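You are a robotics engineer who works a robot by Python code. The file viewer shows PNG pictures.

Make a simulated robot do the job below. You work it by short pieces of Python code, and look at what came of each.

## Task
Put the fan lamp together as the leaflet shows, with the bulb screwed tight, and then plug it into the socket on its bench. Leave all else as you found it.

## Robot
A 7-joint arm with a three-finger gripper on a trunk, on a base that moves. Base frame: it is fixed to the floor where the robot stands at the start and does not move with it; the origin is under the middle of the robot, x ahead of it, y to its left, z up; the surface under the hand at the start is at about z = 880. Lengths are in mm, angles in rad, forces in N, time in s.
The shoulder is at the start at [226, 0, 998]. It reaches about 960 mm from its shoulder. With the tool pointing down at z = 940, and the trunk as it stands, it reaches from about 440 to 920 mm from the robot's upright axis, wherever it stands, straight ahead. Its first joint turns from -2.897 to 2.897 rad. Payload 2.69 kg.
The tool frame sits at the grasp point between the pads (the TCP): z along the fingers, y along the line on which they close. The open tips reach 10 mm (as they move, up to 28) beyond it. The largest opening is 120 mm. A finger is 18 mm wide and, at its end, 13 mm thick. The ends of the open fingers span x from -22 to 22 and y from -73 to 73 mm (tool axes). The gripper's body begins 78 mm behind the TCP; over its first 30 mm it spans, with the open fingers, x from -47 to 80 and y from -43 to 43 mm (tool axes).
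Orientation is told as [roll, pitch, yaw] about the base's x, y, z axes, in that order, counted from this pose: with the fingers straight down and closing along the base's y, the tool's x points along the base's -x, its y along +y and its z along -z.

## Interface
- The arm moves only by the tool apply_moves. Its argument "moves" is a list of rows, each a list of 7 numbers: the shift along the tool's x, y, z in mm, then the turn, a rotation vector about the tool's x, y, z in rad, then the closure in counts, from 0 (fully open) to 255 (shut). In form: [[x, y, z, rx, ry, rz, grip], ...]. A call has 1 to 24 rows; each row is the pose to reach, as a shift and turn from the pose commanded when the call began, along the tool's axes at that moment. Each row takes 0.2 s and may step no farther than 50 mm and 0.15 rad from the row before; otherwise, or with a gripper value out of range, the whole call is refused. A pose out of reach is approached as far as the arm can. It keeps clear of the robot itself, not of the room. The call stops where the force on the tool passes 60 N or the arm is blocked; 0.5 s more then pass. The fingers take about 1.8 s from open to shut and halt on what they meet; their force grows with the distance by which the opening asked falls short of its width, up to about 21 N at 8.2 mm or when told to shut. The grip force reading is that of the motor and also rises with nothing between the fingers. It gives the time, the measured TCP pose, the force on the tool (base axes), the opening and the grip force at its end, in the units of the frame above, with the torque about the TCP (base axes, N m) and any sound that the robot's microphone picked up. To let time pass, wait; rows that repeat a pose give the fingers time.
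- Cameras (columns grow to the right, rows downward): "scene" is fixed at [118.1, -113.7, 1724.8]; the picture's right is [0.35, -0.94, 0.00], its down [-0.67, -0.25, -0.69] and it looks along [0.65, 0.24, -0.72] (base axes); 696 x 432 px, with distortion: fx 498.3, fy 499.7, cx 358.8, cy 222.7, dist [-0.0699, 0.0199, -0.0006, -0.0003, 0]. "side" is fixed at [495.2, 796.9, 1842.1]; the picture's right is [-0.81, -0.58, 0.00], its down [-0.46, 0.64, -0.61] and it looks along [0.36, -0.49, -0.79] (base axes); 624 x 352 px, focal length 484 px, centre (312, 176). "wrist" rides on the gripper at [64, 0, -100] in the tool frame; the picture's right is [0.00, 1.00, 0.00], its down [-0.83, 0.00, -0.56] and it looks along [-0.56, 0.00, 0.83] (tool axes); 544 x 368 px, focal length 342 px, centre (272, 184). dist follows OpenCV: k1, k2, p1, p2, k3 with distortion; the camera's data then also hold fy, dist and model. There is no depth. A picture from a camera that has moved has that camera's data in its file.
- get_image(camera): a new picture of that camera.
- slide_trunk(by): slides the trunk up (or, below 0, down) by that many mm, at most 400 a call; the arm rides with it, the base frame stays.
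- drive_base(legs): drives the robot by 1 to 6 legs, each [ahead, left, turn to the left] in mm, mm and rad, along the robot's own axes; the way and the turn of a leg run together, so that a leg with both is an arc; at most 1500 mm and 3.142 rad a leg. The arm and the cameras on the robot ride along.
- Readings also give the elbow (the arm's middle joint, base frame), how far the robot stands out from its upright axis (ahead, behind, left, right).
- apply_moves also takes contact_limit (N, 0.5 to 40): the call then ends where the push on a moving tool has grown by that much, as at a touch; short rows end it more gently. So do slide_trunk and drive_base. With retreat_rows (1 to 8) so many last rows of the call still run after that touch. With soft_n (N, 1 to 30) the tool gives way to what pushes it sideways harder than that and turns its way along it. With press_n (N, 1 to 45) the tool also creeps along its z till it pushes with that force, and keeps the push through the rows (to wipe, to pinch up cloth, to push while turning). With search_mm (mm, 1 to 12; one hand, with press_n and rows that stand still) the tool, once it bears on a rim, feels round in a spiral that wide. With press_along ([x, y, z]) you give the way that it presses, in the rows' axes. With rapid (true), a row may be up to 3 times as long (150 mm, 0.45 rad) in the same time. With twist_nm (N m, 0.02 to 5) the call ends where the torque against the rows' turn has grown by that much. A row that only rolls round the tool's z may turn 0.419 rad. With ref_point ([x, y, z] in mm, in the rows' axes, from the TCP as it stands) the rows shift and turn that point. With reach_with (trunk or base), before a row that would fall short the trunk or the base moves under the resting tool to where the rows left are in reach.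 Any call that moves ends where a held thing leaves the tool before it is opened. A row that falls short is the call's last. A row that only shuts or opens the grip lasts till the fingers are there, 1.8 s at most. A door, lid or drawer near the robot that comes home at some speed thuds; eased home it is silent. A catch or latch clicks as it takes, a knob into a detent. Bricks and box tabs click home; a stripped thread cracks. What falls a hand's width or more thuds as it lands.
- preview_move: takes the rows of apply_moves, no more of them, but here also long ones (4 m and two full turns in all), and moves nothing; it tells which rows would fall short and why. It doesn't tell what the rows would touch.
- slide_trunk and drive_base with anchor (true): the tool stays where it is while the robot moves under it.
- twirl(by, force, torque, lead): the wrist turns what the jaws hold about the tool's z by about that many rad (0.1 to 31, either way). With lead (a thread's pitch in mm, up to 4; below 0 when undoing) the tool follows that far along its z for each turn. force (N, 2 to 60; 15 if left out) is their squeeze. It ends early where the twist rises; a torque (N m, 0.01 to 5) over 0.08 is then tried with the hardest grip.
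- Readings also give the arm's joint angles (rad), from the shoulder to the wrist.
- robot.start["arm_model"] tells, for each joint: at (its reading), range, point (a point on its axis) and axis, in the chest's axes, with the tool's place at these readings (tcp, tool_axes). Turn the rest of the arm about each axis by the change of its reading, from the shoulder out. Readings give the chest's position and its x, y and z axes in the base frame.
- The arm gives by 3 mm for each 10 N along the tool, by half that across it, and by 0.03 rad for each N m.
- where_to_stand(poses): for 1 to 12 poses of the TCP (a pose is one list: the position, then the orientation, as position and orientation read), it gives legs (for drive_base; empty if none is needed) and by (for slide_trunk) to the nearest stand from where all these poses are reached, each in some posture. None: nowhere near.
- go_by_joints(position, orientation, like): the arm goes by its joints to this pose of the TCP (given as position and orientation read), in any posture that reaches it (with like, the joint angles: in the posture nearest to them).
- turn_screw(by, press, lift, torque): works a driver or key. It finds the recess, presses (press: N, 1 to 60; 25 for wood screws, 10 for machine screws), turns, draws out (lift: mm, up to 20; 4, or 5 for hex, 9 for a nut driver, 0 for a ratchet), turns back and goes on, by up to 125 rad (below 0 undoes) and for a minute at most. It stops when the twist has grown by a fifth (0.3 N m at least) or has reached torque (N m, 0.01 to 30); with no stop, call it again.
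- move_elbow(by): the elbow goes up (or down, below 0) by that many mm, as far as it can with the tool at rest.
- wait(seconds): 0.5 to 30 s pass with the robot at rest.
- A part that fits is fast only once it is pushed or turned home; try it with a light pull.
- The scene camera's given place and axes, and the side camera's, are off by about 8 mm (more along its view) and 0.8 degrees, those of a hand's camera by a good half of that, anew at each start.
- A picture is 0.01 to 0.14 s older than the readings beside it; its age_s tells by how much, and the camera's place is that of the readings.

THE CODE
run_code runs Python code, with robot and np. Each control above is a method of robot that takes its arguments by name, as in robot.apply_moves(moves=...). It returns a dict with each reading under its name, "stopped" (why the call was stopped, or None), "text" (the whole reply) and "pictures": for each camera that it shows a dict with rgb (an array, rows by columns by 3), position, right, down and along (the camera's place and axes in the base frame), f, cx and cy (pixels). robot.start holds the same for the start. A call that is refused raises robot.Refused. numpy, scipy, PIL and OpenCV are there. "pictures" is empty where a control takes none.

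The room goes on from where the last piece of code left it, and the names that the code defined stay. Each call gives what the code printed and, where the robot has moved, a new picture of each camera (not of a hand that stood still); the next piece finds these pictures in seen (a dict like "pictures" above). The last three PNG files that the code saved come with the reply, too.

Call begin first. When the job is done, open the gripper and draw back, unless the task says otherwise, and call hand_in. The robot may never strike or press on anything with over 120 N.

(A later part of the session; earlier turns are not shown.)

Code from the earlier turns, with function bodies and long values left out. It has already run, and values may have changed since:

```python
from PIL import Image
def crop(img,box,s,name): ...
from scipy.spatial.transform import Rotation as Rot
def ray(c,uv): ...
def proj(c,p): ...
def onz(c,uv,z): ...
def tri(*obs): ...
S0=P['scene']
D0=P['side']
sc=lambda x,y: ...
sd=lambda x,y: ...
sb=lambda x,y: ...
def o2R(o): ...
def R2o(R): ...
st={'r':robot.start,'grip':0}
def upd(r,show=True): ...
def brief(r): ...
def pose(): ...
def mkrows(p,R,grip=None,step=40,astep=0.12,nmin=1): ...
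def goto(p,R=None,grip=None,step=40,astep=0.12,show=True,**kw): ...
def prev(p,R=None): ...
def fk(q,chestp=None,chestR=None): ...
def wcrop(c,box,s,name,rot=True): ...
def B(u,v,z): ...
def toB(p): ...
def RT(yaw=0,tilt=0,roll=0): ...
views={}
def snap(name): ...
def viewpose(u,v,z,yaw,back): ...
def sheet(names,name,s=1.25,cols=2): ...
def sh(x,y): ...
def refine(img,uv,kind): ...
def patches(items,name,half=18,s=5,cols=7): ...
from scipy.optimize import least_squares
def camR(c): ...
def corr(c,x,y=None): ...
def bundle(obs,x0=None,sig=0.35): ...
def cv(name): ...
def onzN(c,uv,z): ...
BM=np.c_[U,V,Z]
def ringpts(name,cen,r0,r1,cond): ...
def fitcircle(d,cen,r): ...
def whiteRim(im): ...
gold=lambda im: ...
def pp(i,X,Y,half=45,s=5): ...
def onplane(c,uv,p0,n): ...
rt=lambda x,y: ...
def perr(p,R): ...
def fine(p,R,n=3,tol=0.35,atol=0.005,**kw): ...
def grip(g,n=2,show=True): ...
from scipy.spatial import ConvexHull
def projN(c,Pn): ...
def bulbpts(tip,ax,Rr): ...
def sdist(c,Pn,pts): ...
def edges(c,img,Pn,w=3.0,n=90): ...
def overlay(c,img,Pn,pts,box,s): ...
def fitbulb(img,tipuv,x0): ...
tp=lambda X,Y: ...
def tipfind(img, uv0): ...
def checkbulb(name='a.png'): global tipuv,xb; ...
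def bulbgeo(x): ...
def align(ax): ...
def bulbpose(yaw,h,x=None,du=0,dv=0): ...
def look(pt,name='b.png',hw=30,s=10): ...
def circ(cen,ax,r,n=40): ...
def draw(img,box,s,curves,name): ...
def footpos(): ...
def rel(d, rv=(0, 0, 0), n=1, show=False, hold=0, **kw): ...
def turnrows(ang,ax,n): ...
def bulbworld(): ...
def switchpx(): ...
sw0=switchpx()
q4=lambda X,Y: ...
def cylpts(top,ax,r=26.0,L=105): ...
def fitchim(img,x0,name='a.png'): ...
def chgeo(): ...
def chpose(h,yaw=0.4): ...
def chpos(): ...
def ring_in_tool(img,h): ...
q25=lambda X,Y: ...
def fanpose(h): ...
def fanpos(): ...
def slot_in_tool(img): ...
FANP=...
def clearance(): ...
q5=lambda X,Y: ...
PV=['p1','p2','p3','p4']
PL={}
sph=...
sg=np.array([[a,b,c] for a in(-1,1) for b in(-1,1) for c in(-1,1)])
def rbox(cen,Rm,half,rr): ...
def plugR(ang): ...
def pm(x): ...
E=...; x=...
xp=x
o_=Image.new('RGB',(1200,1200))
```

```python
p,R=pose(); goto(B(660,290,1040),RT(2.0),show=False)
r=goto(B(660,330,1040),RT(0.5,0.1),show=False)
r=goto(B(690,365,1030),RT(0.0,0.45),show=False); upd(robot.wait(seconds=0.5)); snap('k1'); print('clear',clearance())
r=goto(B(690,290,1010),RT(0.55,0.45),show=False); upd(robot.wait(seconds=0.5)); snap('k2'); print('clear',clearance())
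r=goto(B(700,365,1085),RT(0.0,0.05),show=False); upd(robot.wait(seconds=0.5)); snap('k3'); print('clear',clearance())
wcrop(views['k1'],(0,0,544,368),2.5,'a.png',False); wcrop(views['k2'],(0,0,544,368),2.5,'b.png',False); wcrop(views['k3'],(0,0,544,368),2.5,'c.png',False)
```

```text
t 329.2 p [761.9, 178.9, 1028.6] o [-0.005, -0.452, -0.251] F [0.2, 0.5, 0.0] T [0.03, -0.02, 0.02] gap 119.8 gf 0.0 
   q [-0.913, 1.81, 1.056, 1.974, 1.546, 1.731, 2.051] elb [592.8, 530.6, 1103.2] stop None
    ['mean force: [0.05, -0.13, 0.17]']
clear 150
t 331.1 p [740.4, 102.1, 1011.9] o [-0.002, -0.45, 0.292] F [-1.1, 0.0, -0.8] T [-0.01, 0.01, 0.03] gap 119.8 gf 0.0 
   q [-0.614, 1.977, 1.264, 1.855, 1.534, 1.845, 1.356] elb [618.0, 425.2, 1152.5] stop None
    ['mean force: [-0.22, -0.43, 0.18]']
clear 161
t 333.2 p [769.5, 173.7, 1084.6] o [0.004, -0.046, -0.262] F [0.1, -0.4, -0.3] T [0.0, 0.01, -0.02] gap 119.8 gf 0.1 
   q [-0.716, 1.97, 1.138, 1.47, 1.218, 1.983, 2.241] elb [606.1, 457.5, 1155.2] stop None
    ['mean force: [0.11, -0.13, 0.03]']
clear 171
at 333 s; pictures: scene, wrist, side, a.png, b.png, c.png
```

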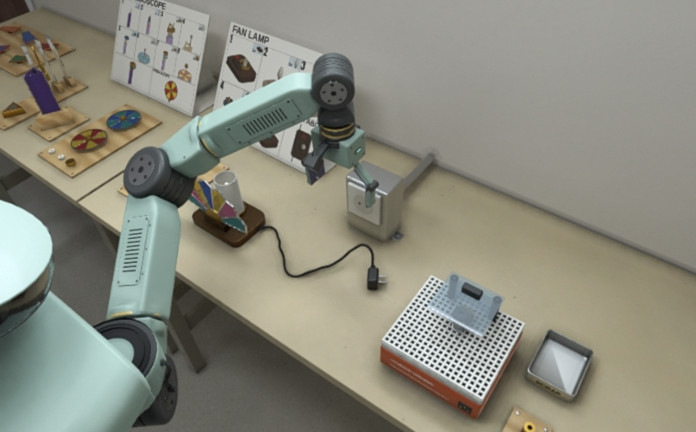

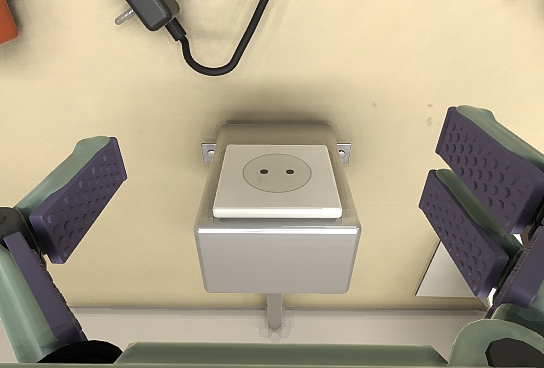

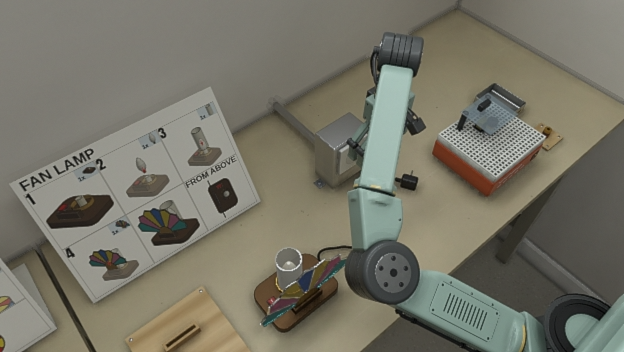

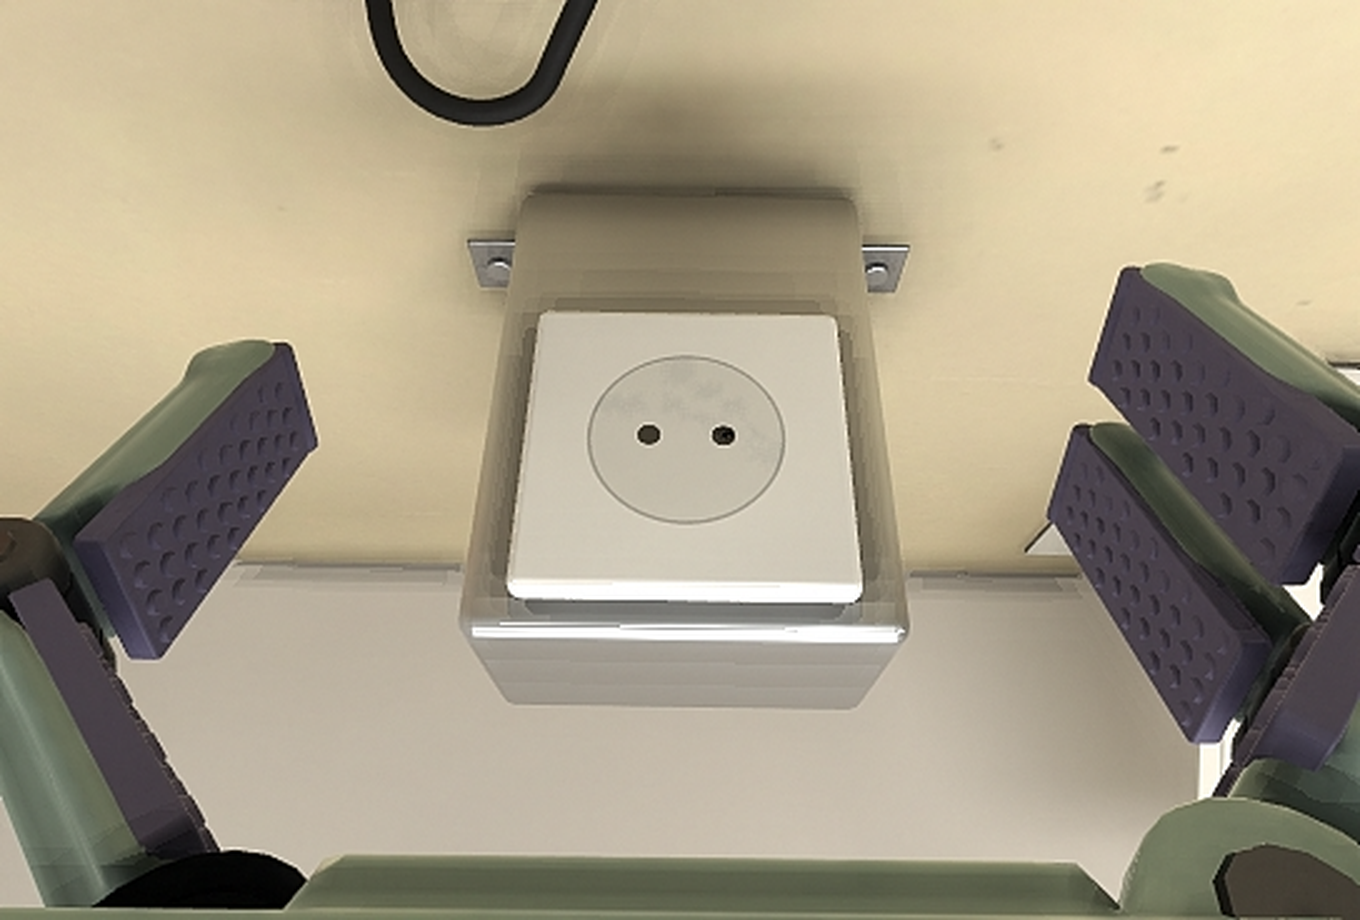

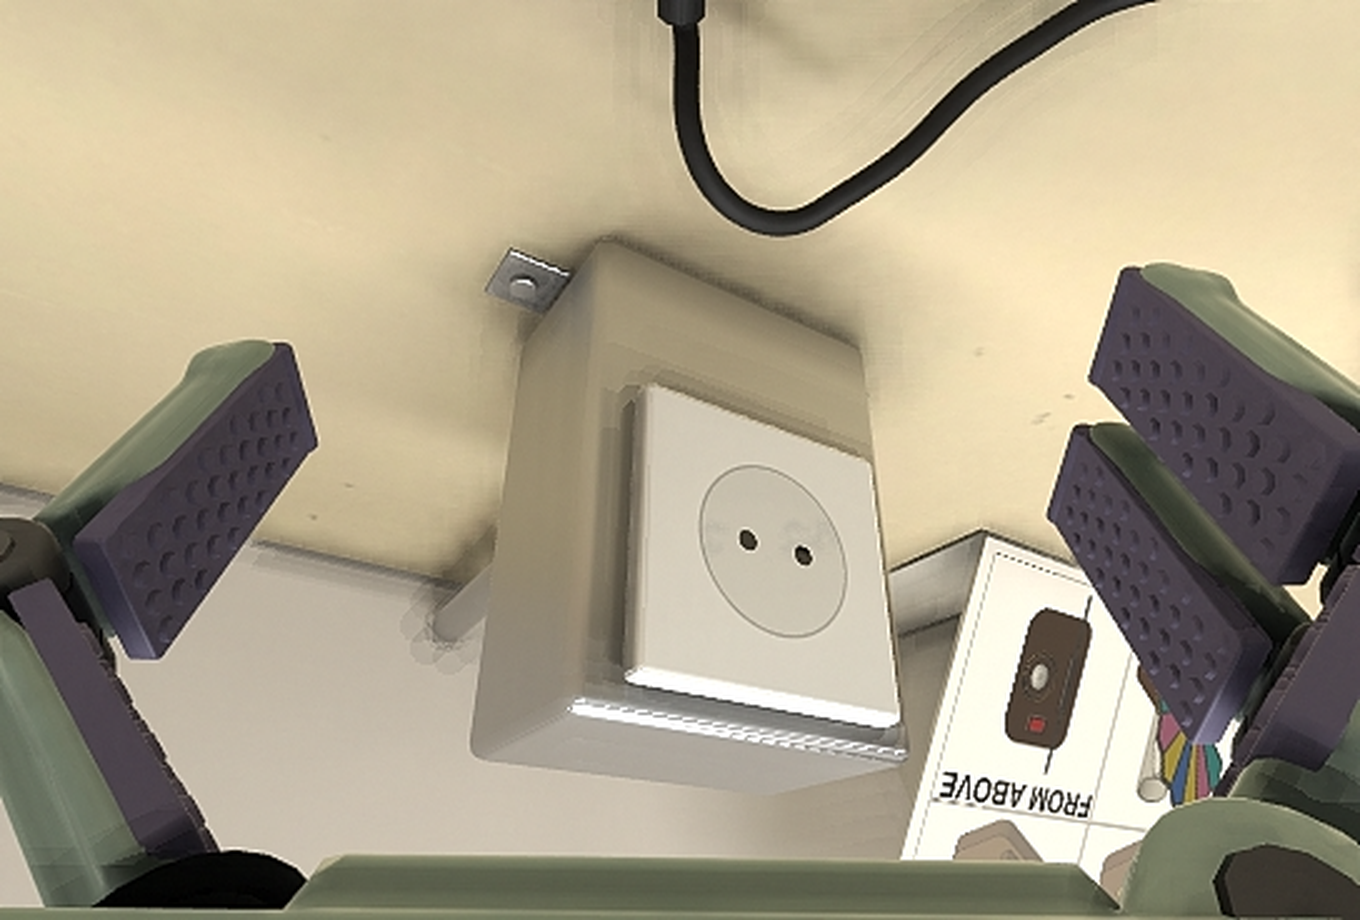

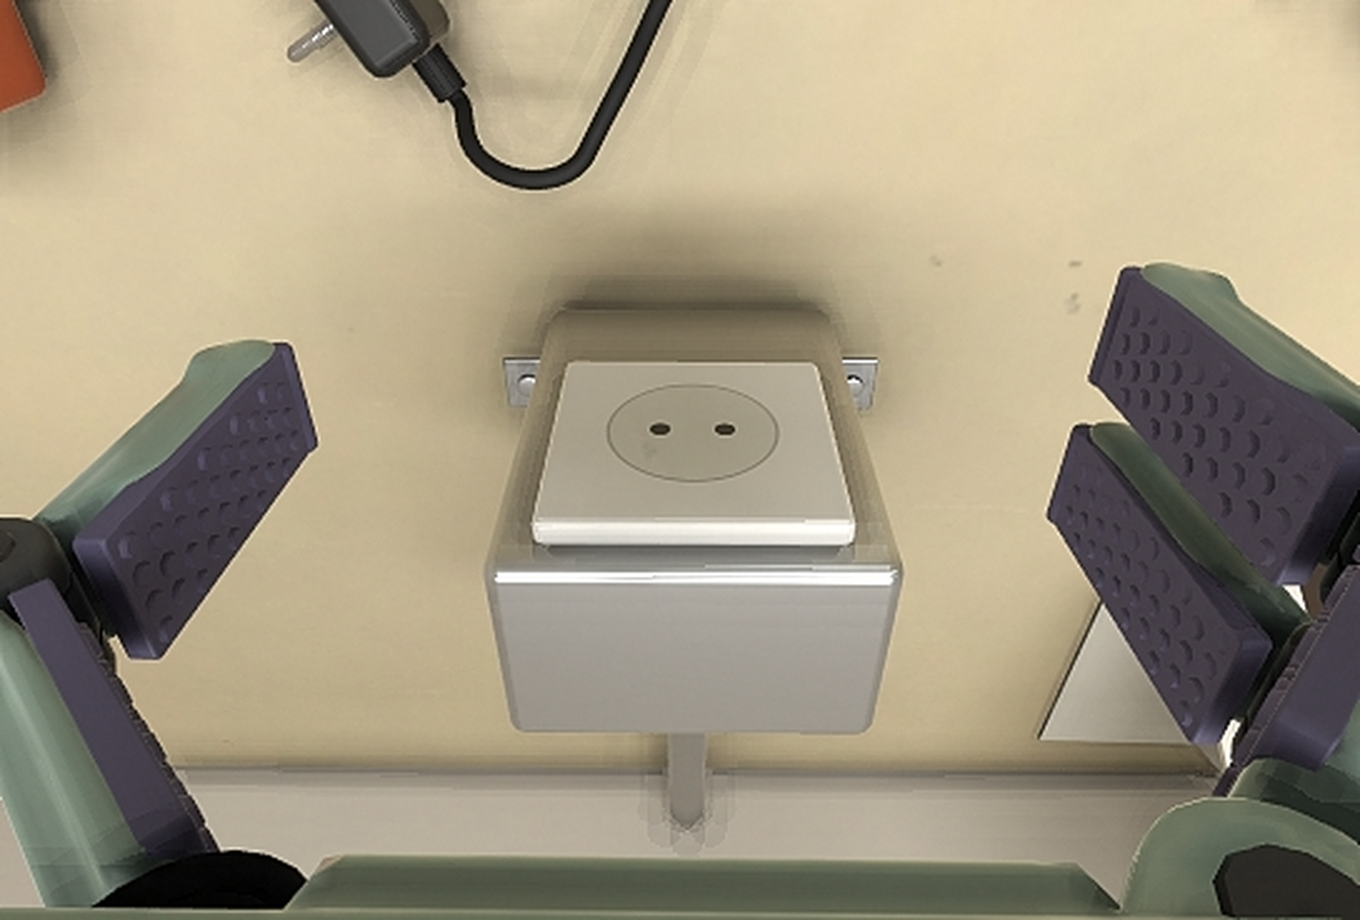

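```python
def darkc(img,uv,rad=7):
    im=img.astype(float).mean(2); yy,xx=np.mgrid[:im.shape[0],:im.shape[1]]; uv=np.array(uv,float)
    for it in range(3):
        d2=(xx-uv[0])**2+(yy-uv[1])**2; bg=np.median(im[(d2>rad**2)&(d2<(rad+3)**2)])
        w=np.clip(bg*0.8-im,0,bg*0.35)*(d2<rad**2); uv=np.array([(w*xx).sum(),(w*yy).sum()])/w.sum()
    return uv
HO={}
for n,l in dict(R=[(649,434),(748,540),(660,429)],L=[(723,435),(803,555),(725,429)]).items():
    p,e=tri(*[(cv(v_),darkc(views[v_]['rgb'],q25(*xy))) for v_,xy in zip(['k1','k2','k3'],l)]); HO[n]=toB(p); print(n,toB(p),e)
SOC=(HO['R']+HO['L'])/2; print(SOC)
for v_,a,b in [('k3',(532,520),(855,521)),('k1',(506,581),(863,585))]:
    print([toB(onz(cv(v_),q25(*xy),SOC[2]+40)) for xy in (a,b)])
def toolfrom(z,y):
    z=z/np.linalg.norm(z); y=y-z*(y@z); y/=np.linalg.norm(y); return np.c_[np.cross(y,z),y,z]
def bgrasp(t,sgn):  # tool axes in the plug frame (a,b,c); sgn=+1: finger pair on the cord side
    return toolfrom(np.array([np.sin(t),0,-np.cos(t)]),np.array([0,sgn,0.]))
Rp0=plugR(xp[3]); Cp0=B(*xp[:3])
def rotb(th): return Rot.from_rotvec([0,-th,0]).as_matrix()   # pins swing up
print((Rp0@rotb(0.5))[:,0])
for sgn in (1,-1):
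    G=bgrasp(0.2,sgn); print('pick',sgn,end=' '); prev(Cp0-Rp0@G@np.array([0,0,34.]),Rp0@G)
```

```text
R [768.94 356.46 979.82] [0.4, 0.1, 0.4]
L [769.01 375.5  979.69] [0.4, 0.1, 0.5]
[768.97 365.98 979.75]
[array([ 770.3 ,  324.2 , 1019.75]), array([ 770.01,  407.04, 1019.75])]
[array([ 770.36,  324.93, 1019.75]), array([ 769.43,  407.91, 1019.75])]
[ 0.24 -0.84  0.48]
pick 1 every row is in reach
pick -1 every row is in reach
at 333 s; pictures: scene, wrist, side
```

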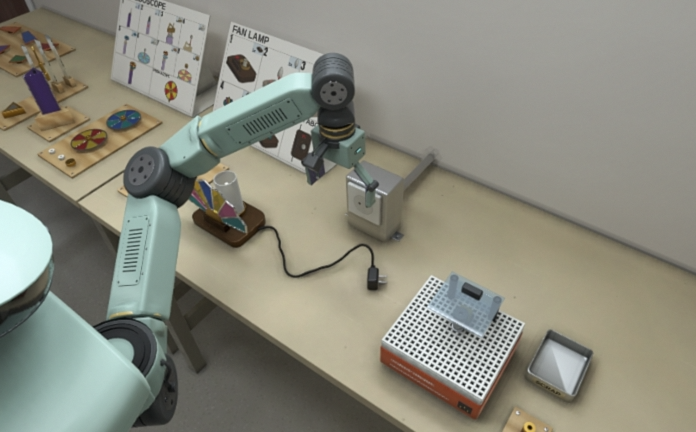

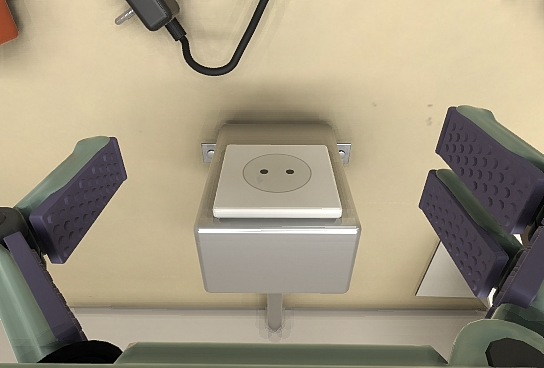

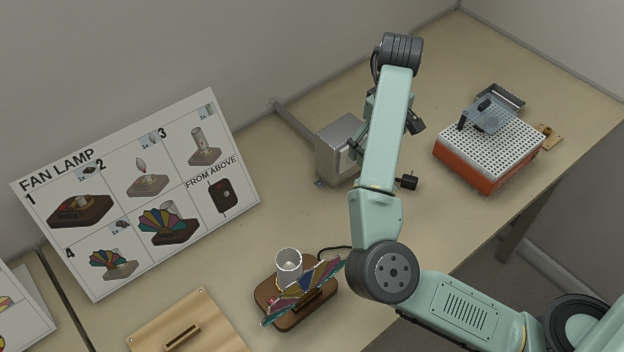

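```python
def prevseq(seq,label=''):
    p0,Rc=pose(); rows=[]; last=Rc; lp=p0
    for p,R in seq:
        rv=Rot.from_matrix(last.T@R).as_rotvec(); n=max(1,int(np.ceil(np.linalg.norm(rv)/1.0)))
        for i in range(1,n+1):
            Ri=last@Rot.from_rotvec(rv*i/n).as_matrix(); pi=lp+(p-lp)*i/n
            rows.append([float(a) for a in np.r_[Rc.T@(pi-p0),Rot.from_matrix(Rc.T@Ri).as_rotvec()]]+[st['grip']])
        last=R; lp=p
    try: t=robot.preview_move(moves=rows)['text']
    except robot.Refused as e: t='refused '+str(e)
    print(label,len(rows),t[:420].replace('\n',' | '))
for sgn in (-1,1):
    G=bgrasp(0.2,sgn); off=G@np.array([0,0,34.])
    for ang in (0.0,-0.4,-0.8):
        Rp=plugR(ang)@rotb(0.95); C=B(640,310,898)
        prevseq([(Cp0-Rp0@off+[0,0,60],Rp0@G),(Cp0-Rp0@off,Rp0@G),(C-Rp@off+[0,0,20],Rp@G),(C-Rp@off,Rp@G)],f'sgn {sgn} ang {ang}')
```

```text
sgn -1 ang 0.0 7 every row is in reach
sgn -1 ang -0.4 7 every row is in reach
sgn -1 ang -0.8 7 every row is in reach
sgn 1 ang 0.0 6 would fall short: row 4, 5, 6 (row 4: joint 7 at its end (1 is at the shoulder); short by 28.0 mm and 0.436 rad; another posture of the arm reaches the last pose; with reach_with the robot looks for a place from which the rows are in reach)
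sgn 1 ang -0.4 6 would fall short: row 4, 5, 6 (row 4: joint 7 at its end (1 is at the shoulder); short by 28.0 mm and 0.593 rad; another posture of the arm reaches the last pose; with reach_with the robot looks for a place from which the rows are in reach)
sgn 1 ang -0.8 6 would fall short: row 4, 5, 6 (row 4: joint 7 at its end (1 is at the shoulder); short by 26.0 mm and 0.733 rad; another posture of the arm reaches the last pose; with reach_with the robot looks for a place from which the rows are in reach)
at 333 s; pictures: scene, wrist, side
```

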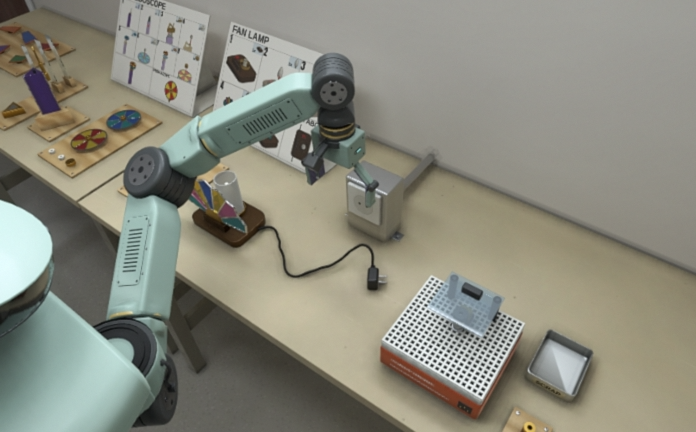

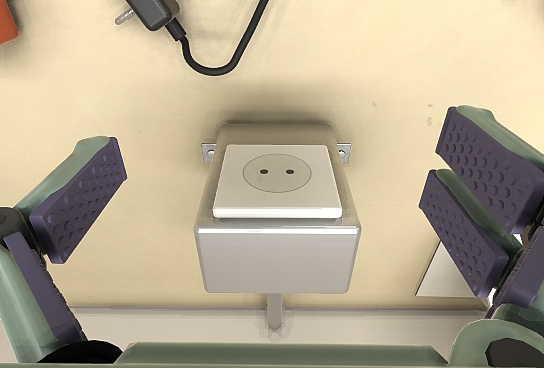

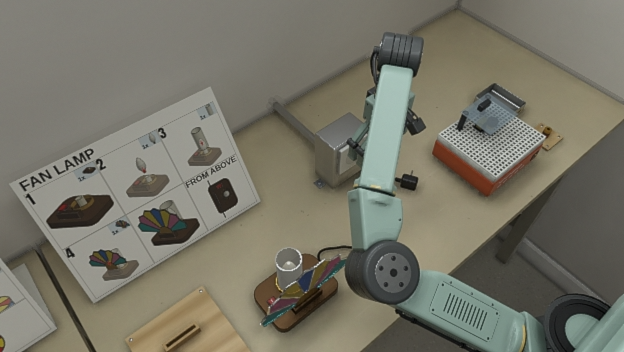

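```python
G1=bgrasp(0.2,-1); tcp1=np.array([0,0,8.])-G1[:,2]*26.8
R1=Rp0@G1; P1=Cp0+Rp0@tcp1
def links():
    pts,tcp,_=fk(st['r']['joint angles']); print('elbow',toB(pts[3]).round(),'wrist',toB(pts[5]).round(),'clear',clearance())
r=goto(B(665,290,1060),RT(1.0),grip=123,show=False)
r=goto(P1-R1[:,2]*60,R1); links()
r=goto(P1-R1[:,2]*18,R1,step=15,show=False); print(perr(P1-R1[:,2]*18,R1))
c=snap('pk1'); cc=cv('pk1')
def hull(c,Pn):
    uv=projN(c,Pn); poly=uv[ConvexHull(uv).vertices]; return np.r_[poly,poly[:1]]
draw(c['rgb'],(150,40,410,240),4,[(hull(cc,pm(xp)),'red')],'a.png')
```

```text
t 337.7 p [706.5, 105.0, 989.5] o [0.001, 0.209, 1.853] F [0.7, 0.8, -0.5] T [0.0, 0.0, 0.03] gap 62.8 gf 0.0 
   q [-0.808, 1.909, 1.23, 1.861, 1.164, 1.573, -0.113] elb [601.3, 493.7, 1129.6] stop None
    ["joints allow a turn about the tool's z of: [3.142, -2.967]"]
elbow [ 456.  629. 1131.] wrist [ 629.  324. 1220.] clear 154
(array([-1.22, -0.91, -0.68]), array([-0., -0., -0.]))
at 339 s; pictures: scene, wrist, side, a.png
```

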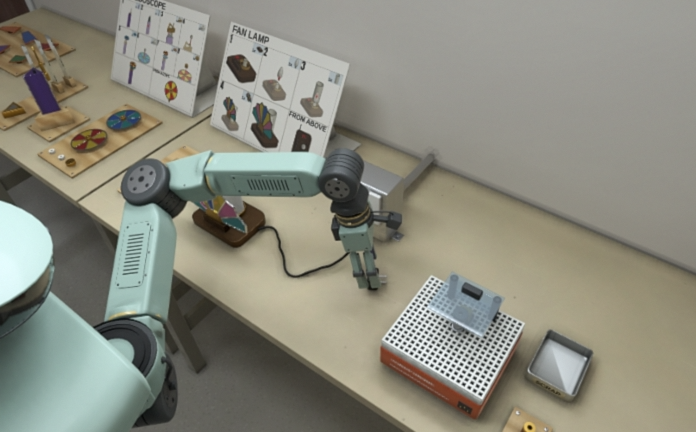

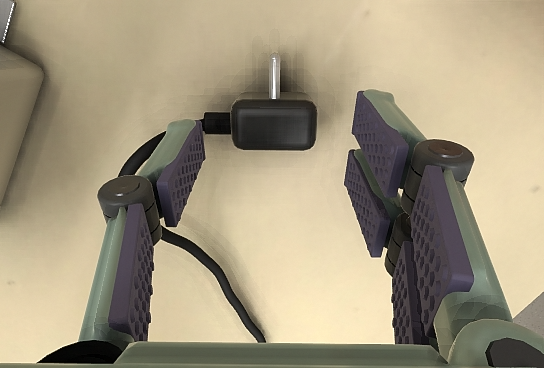

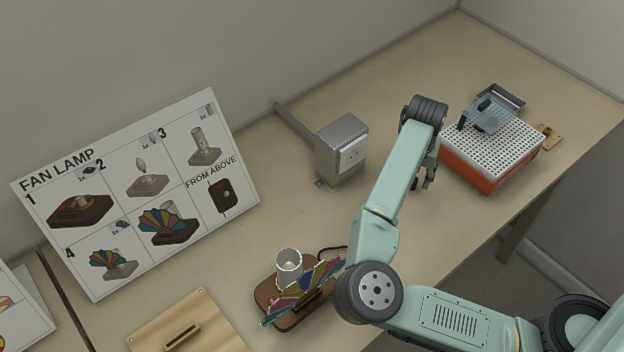

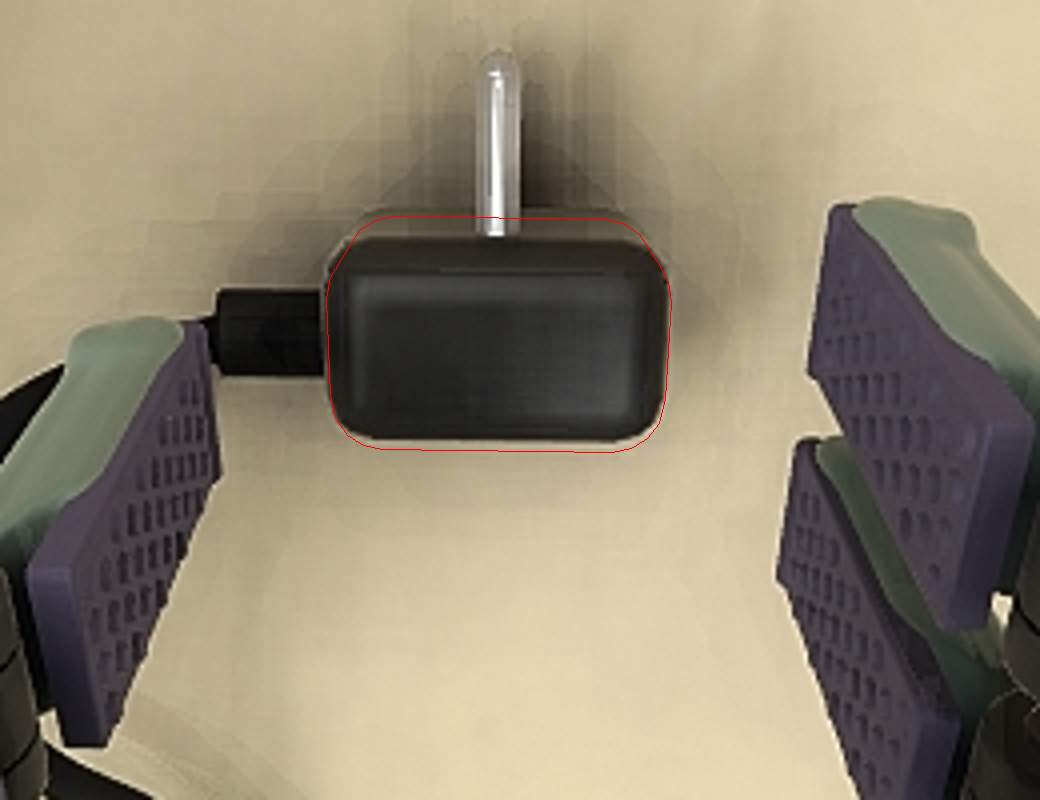

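```python
grip(143,2,False)
r=goto(P1,R1,step=3,contact_limit=2.5); print(perr(P1,R1))
grip(165,2,False); grip(185,3)
c=snap('pk2'); draw(c['rgb'],(150,40,410,240),4,[(hull(cv('pk2'),pm(xp)),'red')],'a.png')
```

```text
t 341.2 p [712.4, 93.6, 930.9] o [0.001, 0.196, 1.852] F [-0.2, 0.4, 1.3] T [0.05, -0.04, -0.01] gap 52.4 gf 0.8 
   q [-0.782, 1.85, 1.339, 1.904, 1.253, 1.494, -0.134] elb [614.4, 485.4, 1108.6] stop None
    ["joints allow a turn about the tool's z of: [3.142, -2.967]"]
(array([-0.37,  0.52,  0.18]), array([-0., -0., -0.]))
t 343.2 p [711.7, 95.0, 931.5] o [-0.004, 0.198, 1.85] F [-0.3, -0.3, 2.1] T [0.01, -0.04, -0.01] gap 40.2 gf 16.4 
   q [-0.784, 1.852, 1.337, 1.908, 1.258, 1.492, -0.133] elb [615.1, 488.0, 1106.2] stop None
    ['mean force: [-0.05, -0.07, 3.01]', "joints allow a turn about the tool's z of: [3.142, -2.967]"]
at 343 s; pictures: scene, wrist, side, a.png
```

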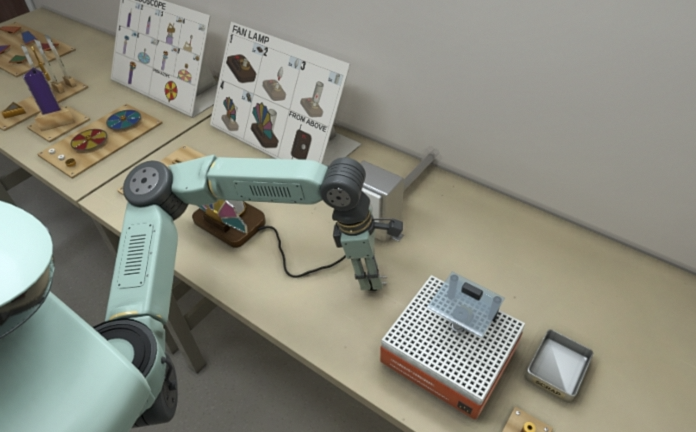

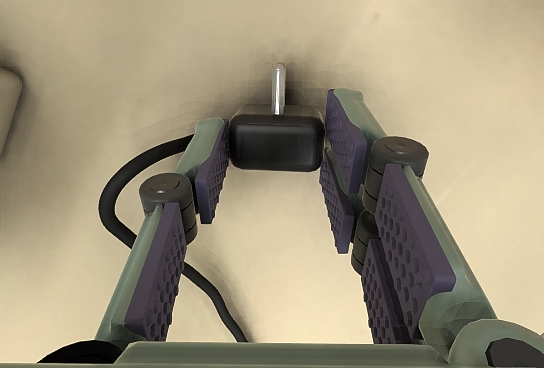

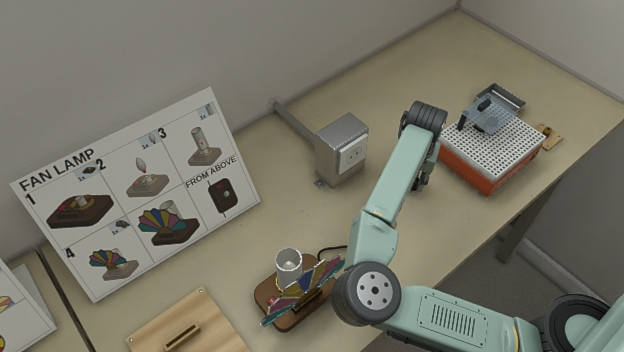

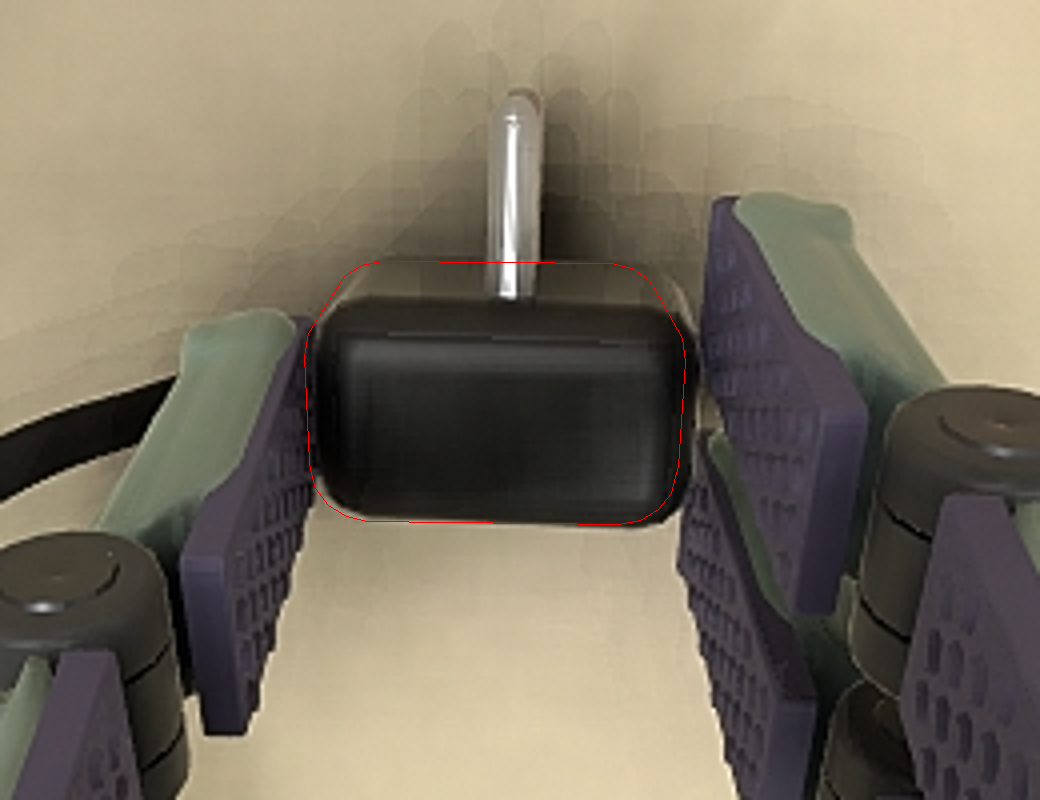

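```python
grip(200,2,False)
r=rel([0,0,14],n=4,hold=2,show=True); snap('pk3')
def plugtool(Rp,C,G,tcp): return C+Rp@tcp, Rp@G
for ang,th_,C in [(0.2,0.3,B(650,300,912)),(-0.1,0.65,B(632,322,912))]:
    r=goto(*plugtool(plugR(ang)@rotb(th_),C,G1,tcp1),step=8,astep=0.06); links()
snap('pk4'); sheet(['pk3','pk4'],'a.png')
```

```text
t 345.1 p [711.3, 93.8, 942.5] o [0.004, 0.2, 1.851] F [0.1, -0.3, -0.9] T [0.03, -0.01, 0.01] gap 40.2 gf 20.9 
   q [-0.782, 1.864, 1.316, 1.887, 1.23, 1.511, -0.122] elb [612.3, 486.2, 1112.4] stop None
    ['mean force: [-0.35, 0.09, -0.69]', "joints allow a turn about the tool's z of: [3.142, -2.967]"]
t 347.1 p [707.3, 139.6, 945.6] o [-0.007, 0.494, 1.511] F [0.1, -0.5, -0.4] T [-0.03, -0.01, -0.05] gap 40.2 gf 20.7 
   q [-1.012, 1.614, 1.183, 2.0, 1.203, 1.433, 0.333] elb [582.7, 565.2, 1028.0] stop None
    ["joints allow a turn about the tool's z of: [2.618, -3.665]"]
elbow [ 418.  696. 1029.] wrist [ 624.  426. 1153.] clear 88
t 349.1 p [697.8, 171.5, 941.4] o [-0.024, 0.841, 1.18] F [0.0, -0.1, -0.7] T [0.03, -0.02, 0.01] gap 40.2 gf 20.5 
   q [-1.091, 1.321, 1.126, 1.915, 1.023, 1.503, 0.812] elb [559.3, 581.4, 925.6] stop None
    ["joints allow a turn about the tool's z of: [2.269, -3.84]", 'the forearm leant on something, up to 47 N', 'hardest press of base, trunk or arm so far: 47 N']
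elbow [387. 703. 930.] wrist [ 647.  517. 1099.] clear 31
at 349 s; hardest press of base, trunk or arm so far: 47 N; pictures: scene, wrist, side, a.png
```

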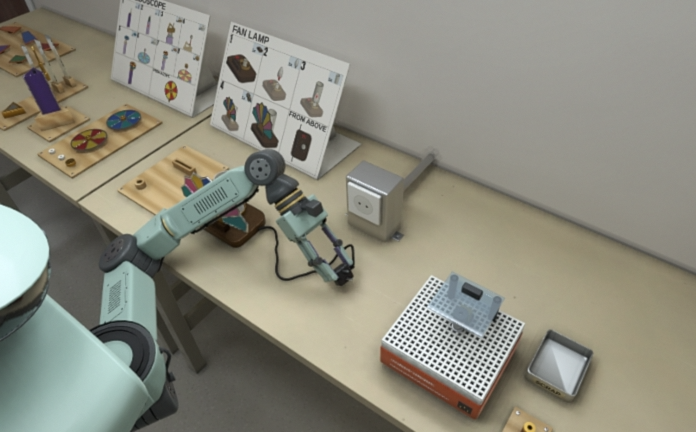

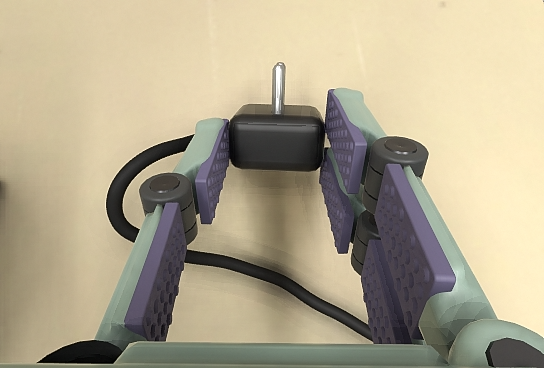

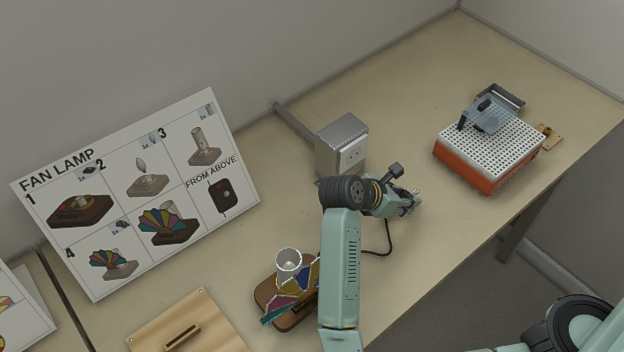

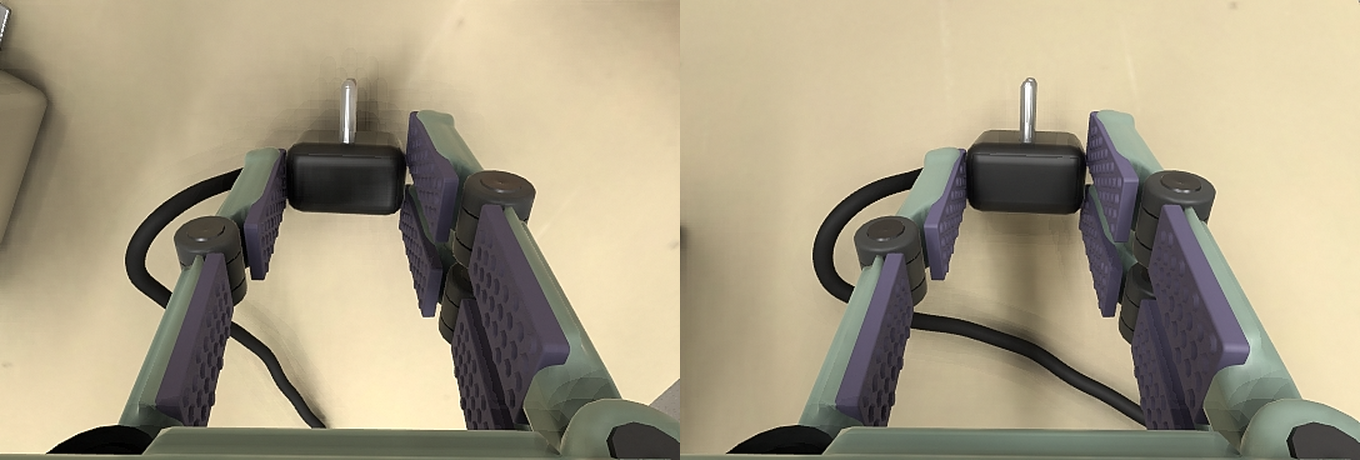

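```python
print(st['r']['text'])
look(B(600,640,960),'a.png',hw=75,s=4)
pts,tcp,_=fk(st['r']['joint angles']); print([toB(p).round() for p in pts])
print(switchpx(),sw0)
```

```text
t: 349.1
position: [697.8, 171.5, 941.4]
orientation: [-0.024, 0.841, 1.18]
force: [0.0, -0.1, -0.7]
ft_torque: [0.03, -0.02, 0.01]
finger_gap: 40.2
grasp_force: 20.5
joint angles: [-1.091, 1.321, 1.126, 1.915, 1.023, 1.503, 0.812]
elbow: [559.3, 581.4, 925.6]
joints allow a turn about the tool's z of: [2.269, -3.84]
the forearm leant on something, up to 47 N
trunk travel left (down, up): [-577.0, 36.0]
robot x, y, heading: [80.1, 395.0, -0.248]
stands out: [726.0, 306.0, 375.0, 306.0]
chest position: [198.8, 363.1, 1001.8]
chest axes: [[0.9693, -0.2459, 0.0049], [0.2459, 0.9693, 0.0029], [-0.0054, -0.0016, 1.0]]
hardest press of base, trunk or arm so far: 47 N
[array([ 199.,  403., 1102.]), array([ 199.,  403., 1002.]), array([247., 496., 976.]), array([387., 703., 930.]), array([487., 661., 982.]), array([ 647.,  517., 1099.]), array([ 642.,  465., 1052.])]
[275.07 303.81] [273.18 302.14]
at 349 s; hardest press of base, trunk or arm so far: 47 N; pictures: a.png
```

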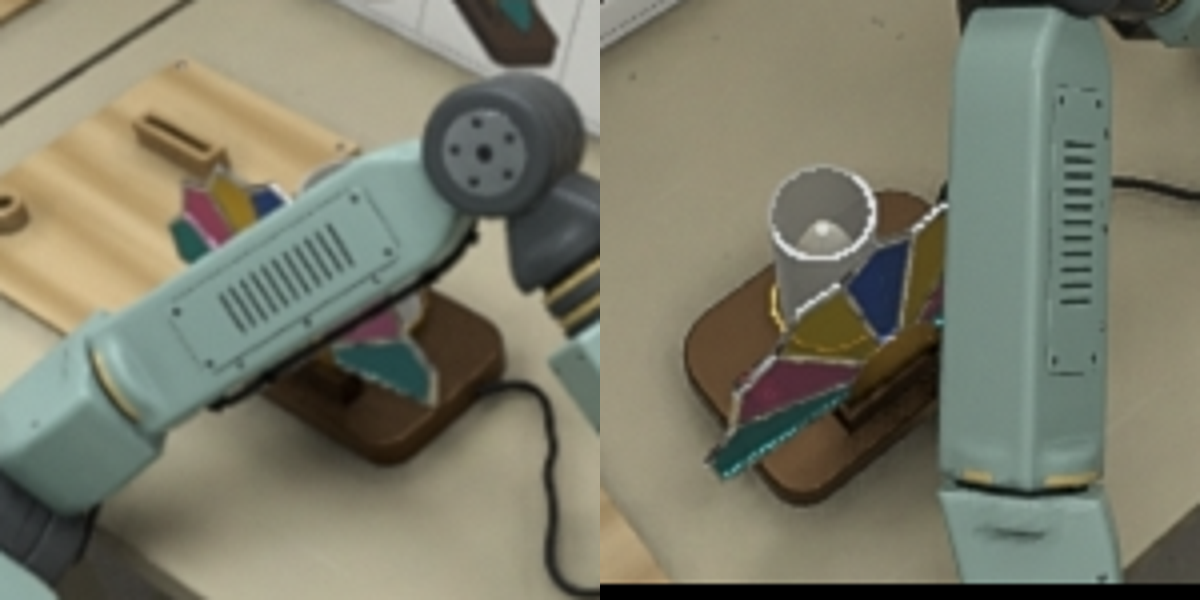

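```python
r=upd(robot.slide_trunk(by=30,contact_limit=15)); links()
r=upd(robot.move_elbow(by=80)); links()
look(B(600,640,960),'a.png',hw=75,s=4)
```

```text
t 351.5 p [701.0, 172.8, 965.1] o [0.0, 0.853, 1.209] F [0.8, 0.1, -1.0] T [0.01, 0.0, -0.01] gap 40.2 gf 20.7 
   q [-1.091, 1.306, 1.127, 1.911, 1.026, 1.506, 0.805] elb [556.7, 581.4, 952.9] stop None
    ['the forearm leant on something, up to 51 N', 'hardest press of base, trunk or arm so far: 50 N']
elbow [391. 706. 952.] wrist [ 654.  523. 1120.] clear 35
t 352.6 p [701.3, 173.0, 965.4] o [0.0, 0.854, 1.204] F [-0.1, 0.0, -1.1] T [0.02, 0.02, 0.0] gap 40.2 gf 20.5 
   q [-1.176, 1.534, 1.311, 1.913, 0.831, 1.311, 0.951] elb [544.4, 609.4, 1027.0] stop None
    ['hardest press of base, trunk or arm so far: 50 N']
elbow [ 370.  728. 1027.] wrist [ 653.  523. 1121.] clear 64
at 353 s; hardest press of base, trunk or arm so far: 50 N; pictures: scene, wrist, side, a.png
```

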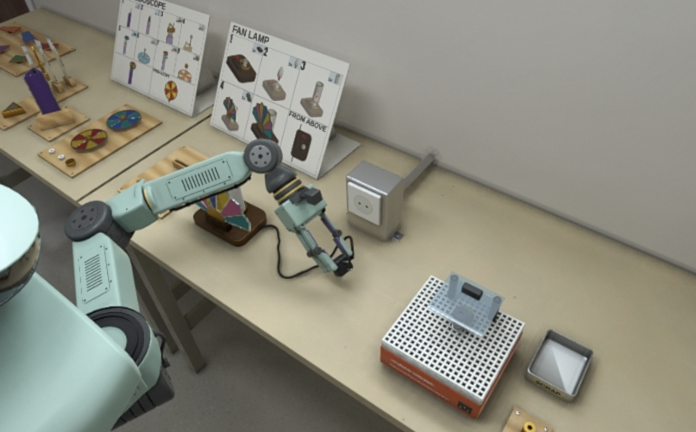

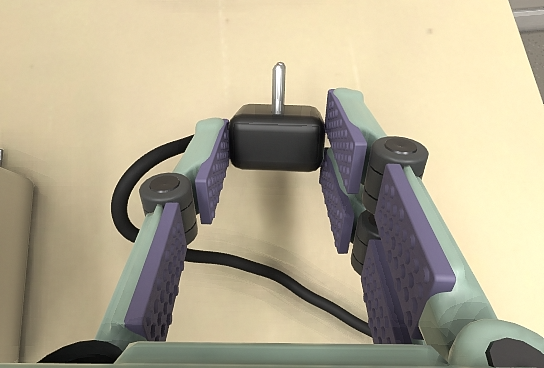

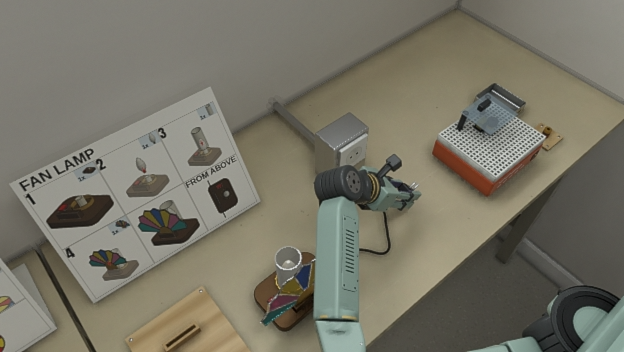

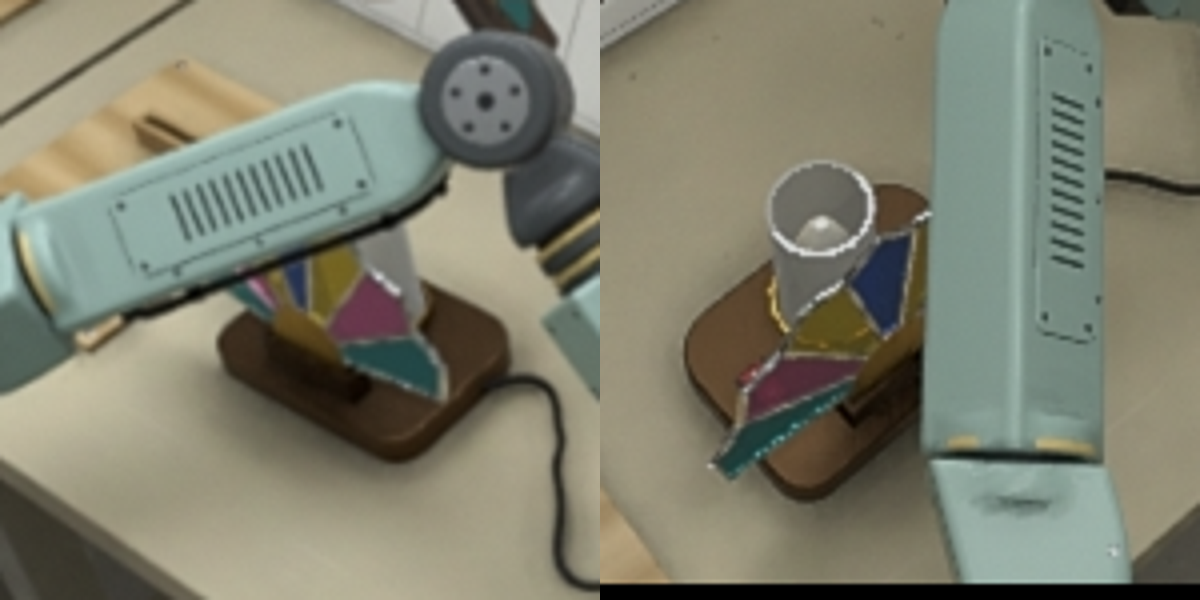

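```python
r=upd(robot.move_elbow(by=110)); links()
FANP=np.array([B(587.6,655+dv,z) for dv,z in [(0,1039),(-23,1030),(-46,1031),(-65,1015),(-85,1003),(-110,962),(-105,935),(46,1031),(85,1003),(110,962)]]+[B(642,655,1006),B(642,630,1006)])
def armgaps():
    pts,tcp,_=fk(st['r']['joint angles']); seg=np.concatenate([a+np.outer(np.linspace(0,1,15),b-a) for a,b in zip(pts[1:],np.r_[pts[2:],[tcp+(pts[6]-tcp)*0.5]])])
    lamp=np.linalg.norm(seg[:,None]-FANP[None],axis=2).min()
    q=seg[:-15]@BM
    bench=np.hypot(np.clip(450-q[:,0],0,None),q[:,2]-880).min()
    gr=np.linalg.norm(np.clip(np.abs(q-[615,40,940])-[95,115,80],0,None),axis=1).min()
    return np.array([lamp,bench,gr]).round()
def safego(p,R,dstep=25,astep=0.12,rows=2,margin=(115,105,85),**kw):
    p0,R_0=pose(); rv=Rot.from_matrix(R_0.T@R).as_rotvec(); n=max(1,int(np.ceil(max(np.linalg.norm(p-p0)/dstep,np.linalg.norm(rv)/astep))))
    g0=armgaps()
    for i in range(1,n+1):
        pi=p0+(p-p0)*i/n; Ri=R_0@Rot.from_rotvec(rv*i/n).as_matrix()
        rws=mkrows(pi,Ri,None,45,0.14,rows)
        r=upd(robot.apply_moves(moves=[[float(x) for x in w] for w in rws],**kw),False); g=armgaps()
        bad=r['stopped'] or 'leant' in r['text'] or 'out of reach' in r['text'] or ((g<np.array(margin))&(g<g0-1)).any()
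        if bad: print('HALT at step',i,'of',n,g); brief(r); return False
        g0=g
    print('ok',toB(pose()[0]),'gaps',g,'q',r['joint angles'],'F',r['force']); return True
print(armgaps())
ok=safego(*plugtool(plugR(0.35)@rotb(0.05),B(645,300,935),G1,tcp1)); links()
look(B(600,640,960),'a.png',hw=75,s=4)
```

```text
t 353.7 p [701.0, 172.9, 965.3] o [0.001, 0.854, 1.204] F [0.1, -0.7, -0.6] T [0.01, -0.02, 0.0] gap 40.2 gf 20.7 
   q [-1.223, 1.861, 1.538, 1.911, 0.496, 1.108, 1.227] elb [524.3, 605.8, 1132.9] stop None
    ['hardest press of base, trunk or arm so far: 50 N']
elbow [ 351.  719. 1134.] wrist [ 654.  522. 1120.] clear 100
[100. 194. 319.]
ok [642.1  308.13 968.9 ] gaps [221. 250. 221.] q [-0.99, 2.126, 1.459, 1.981, 0.953, 1.206, 0.26] F [-0.5, -0.4, -1.1]
elbow [ 397.  644. 1223.] wrist [ 623.  363. 1198.] clear 221
at 359 s; hardest press of base, trunk or arm so far: 50 N; pictures: scene, wrist, side, a.png
```

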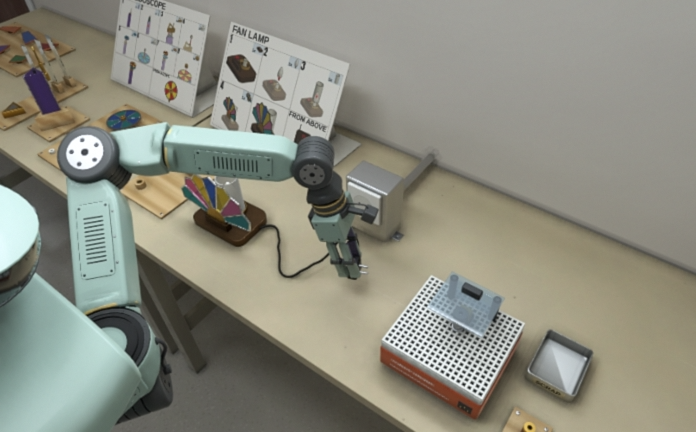

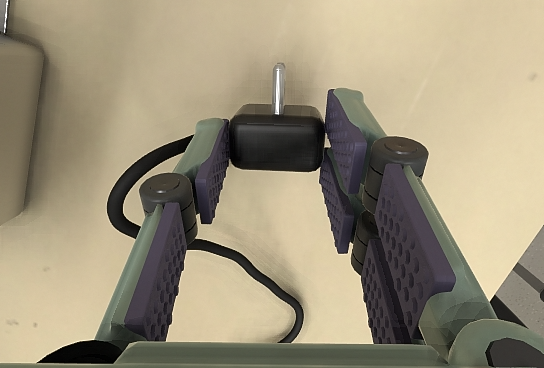

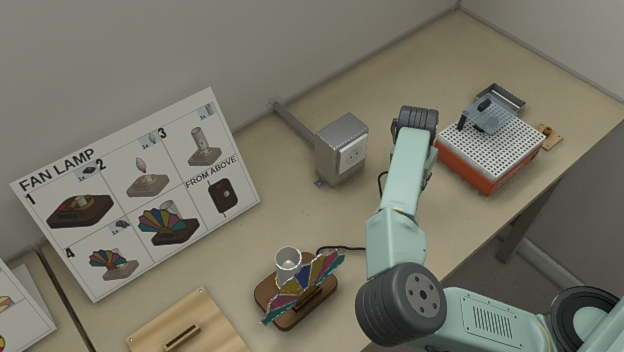

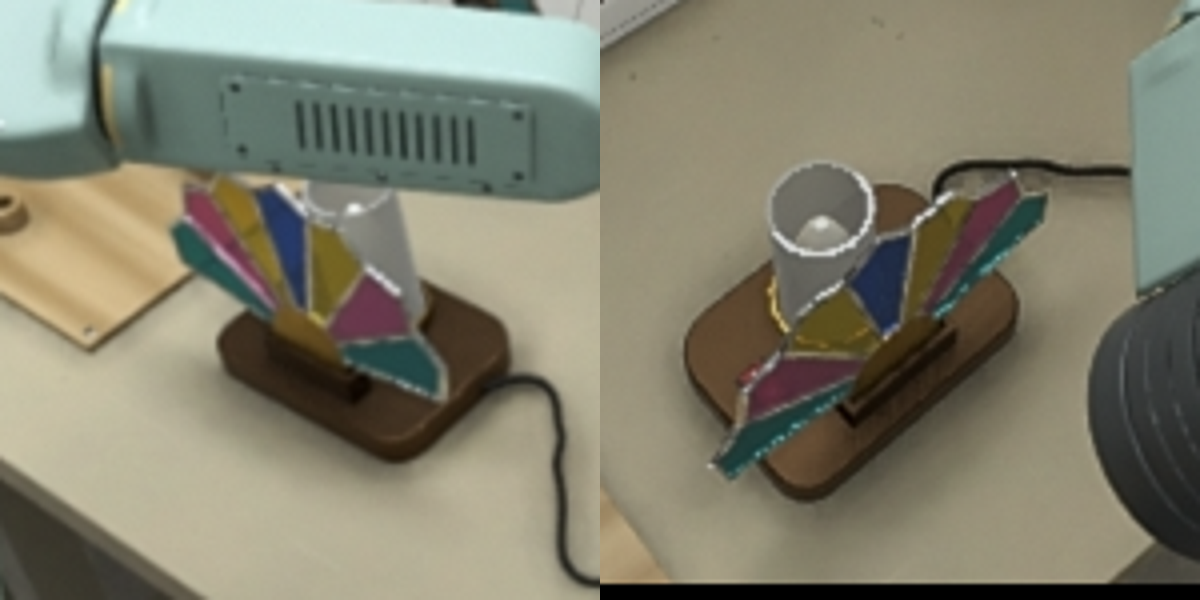

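```python
r=upd(robot.drive_base(legs=[[-120,-110,0]],anchor=True)); print(toB(np.array([*r['robot x, y, heading'][:2],0])),toB(pose()[0])); links(); print(armgaps())
FANP=FANP+B(8,0,0)
ok=safego(*plugtool(plugR(0.5)@rotb(0.3),B(655,255,915),G1,tcp1)); links()
```

```text
t 363.3 p [696.7, 134.0, 968.1] o [0.002, 0.249, 1.663] F [0.2, -0.2, -1.0] T [0.02, 0.01, -0.02] gap 40.2 gf 20.9 
   q [-0.929, 1.991, 1.569, 1.538, 1.002, 1.384, 0.632] elb [431.2, 442.5, 1176.6] stop None
    ['hardest press of base, trunk or arm so far: 50 N']
[-141.53  293.65    0.  ] [639.14 307.97 968.1 ]
elbow [ 305.  540. 1178.] wrist [ 620.  364. 1198.] clear 246
[238. 250. 222.]
ok [647.45 267.65 944.3 ] gaps [215. 209. 195.] q [-1.005, 1.859, 1.513, 1.696, 1.077, 1.127, 0.422] F [-1.4, 0.9, 0.6]
elbow [ 294.  569. 1133.] wrist [ 593.  367. 1151.] clear 215
at 366 s; hardest press of base, trunk or arm so far: 50 N; pictures: scene, wrist, side
```

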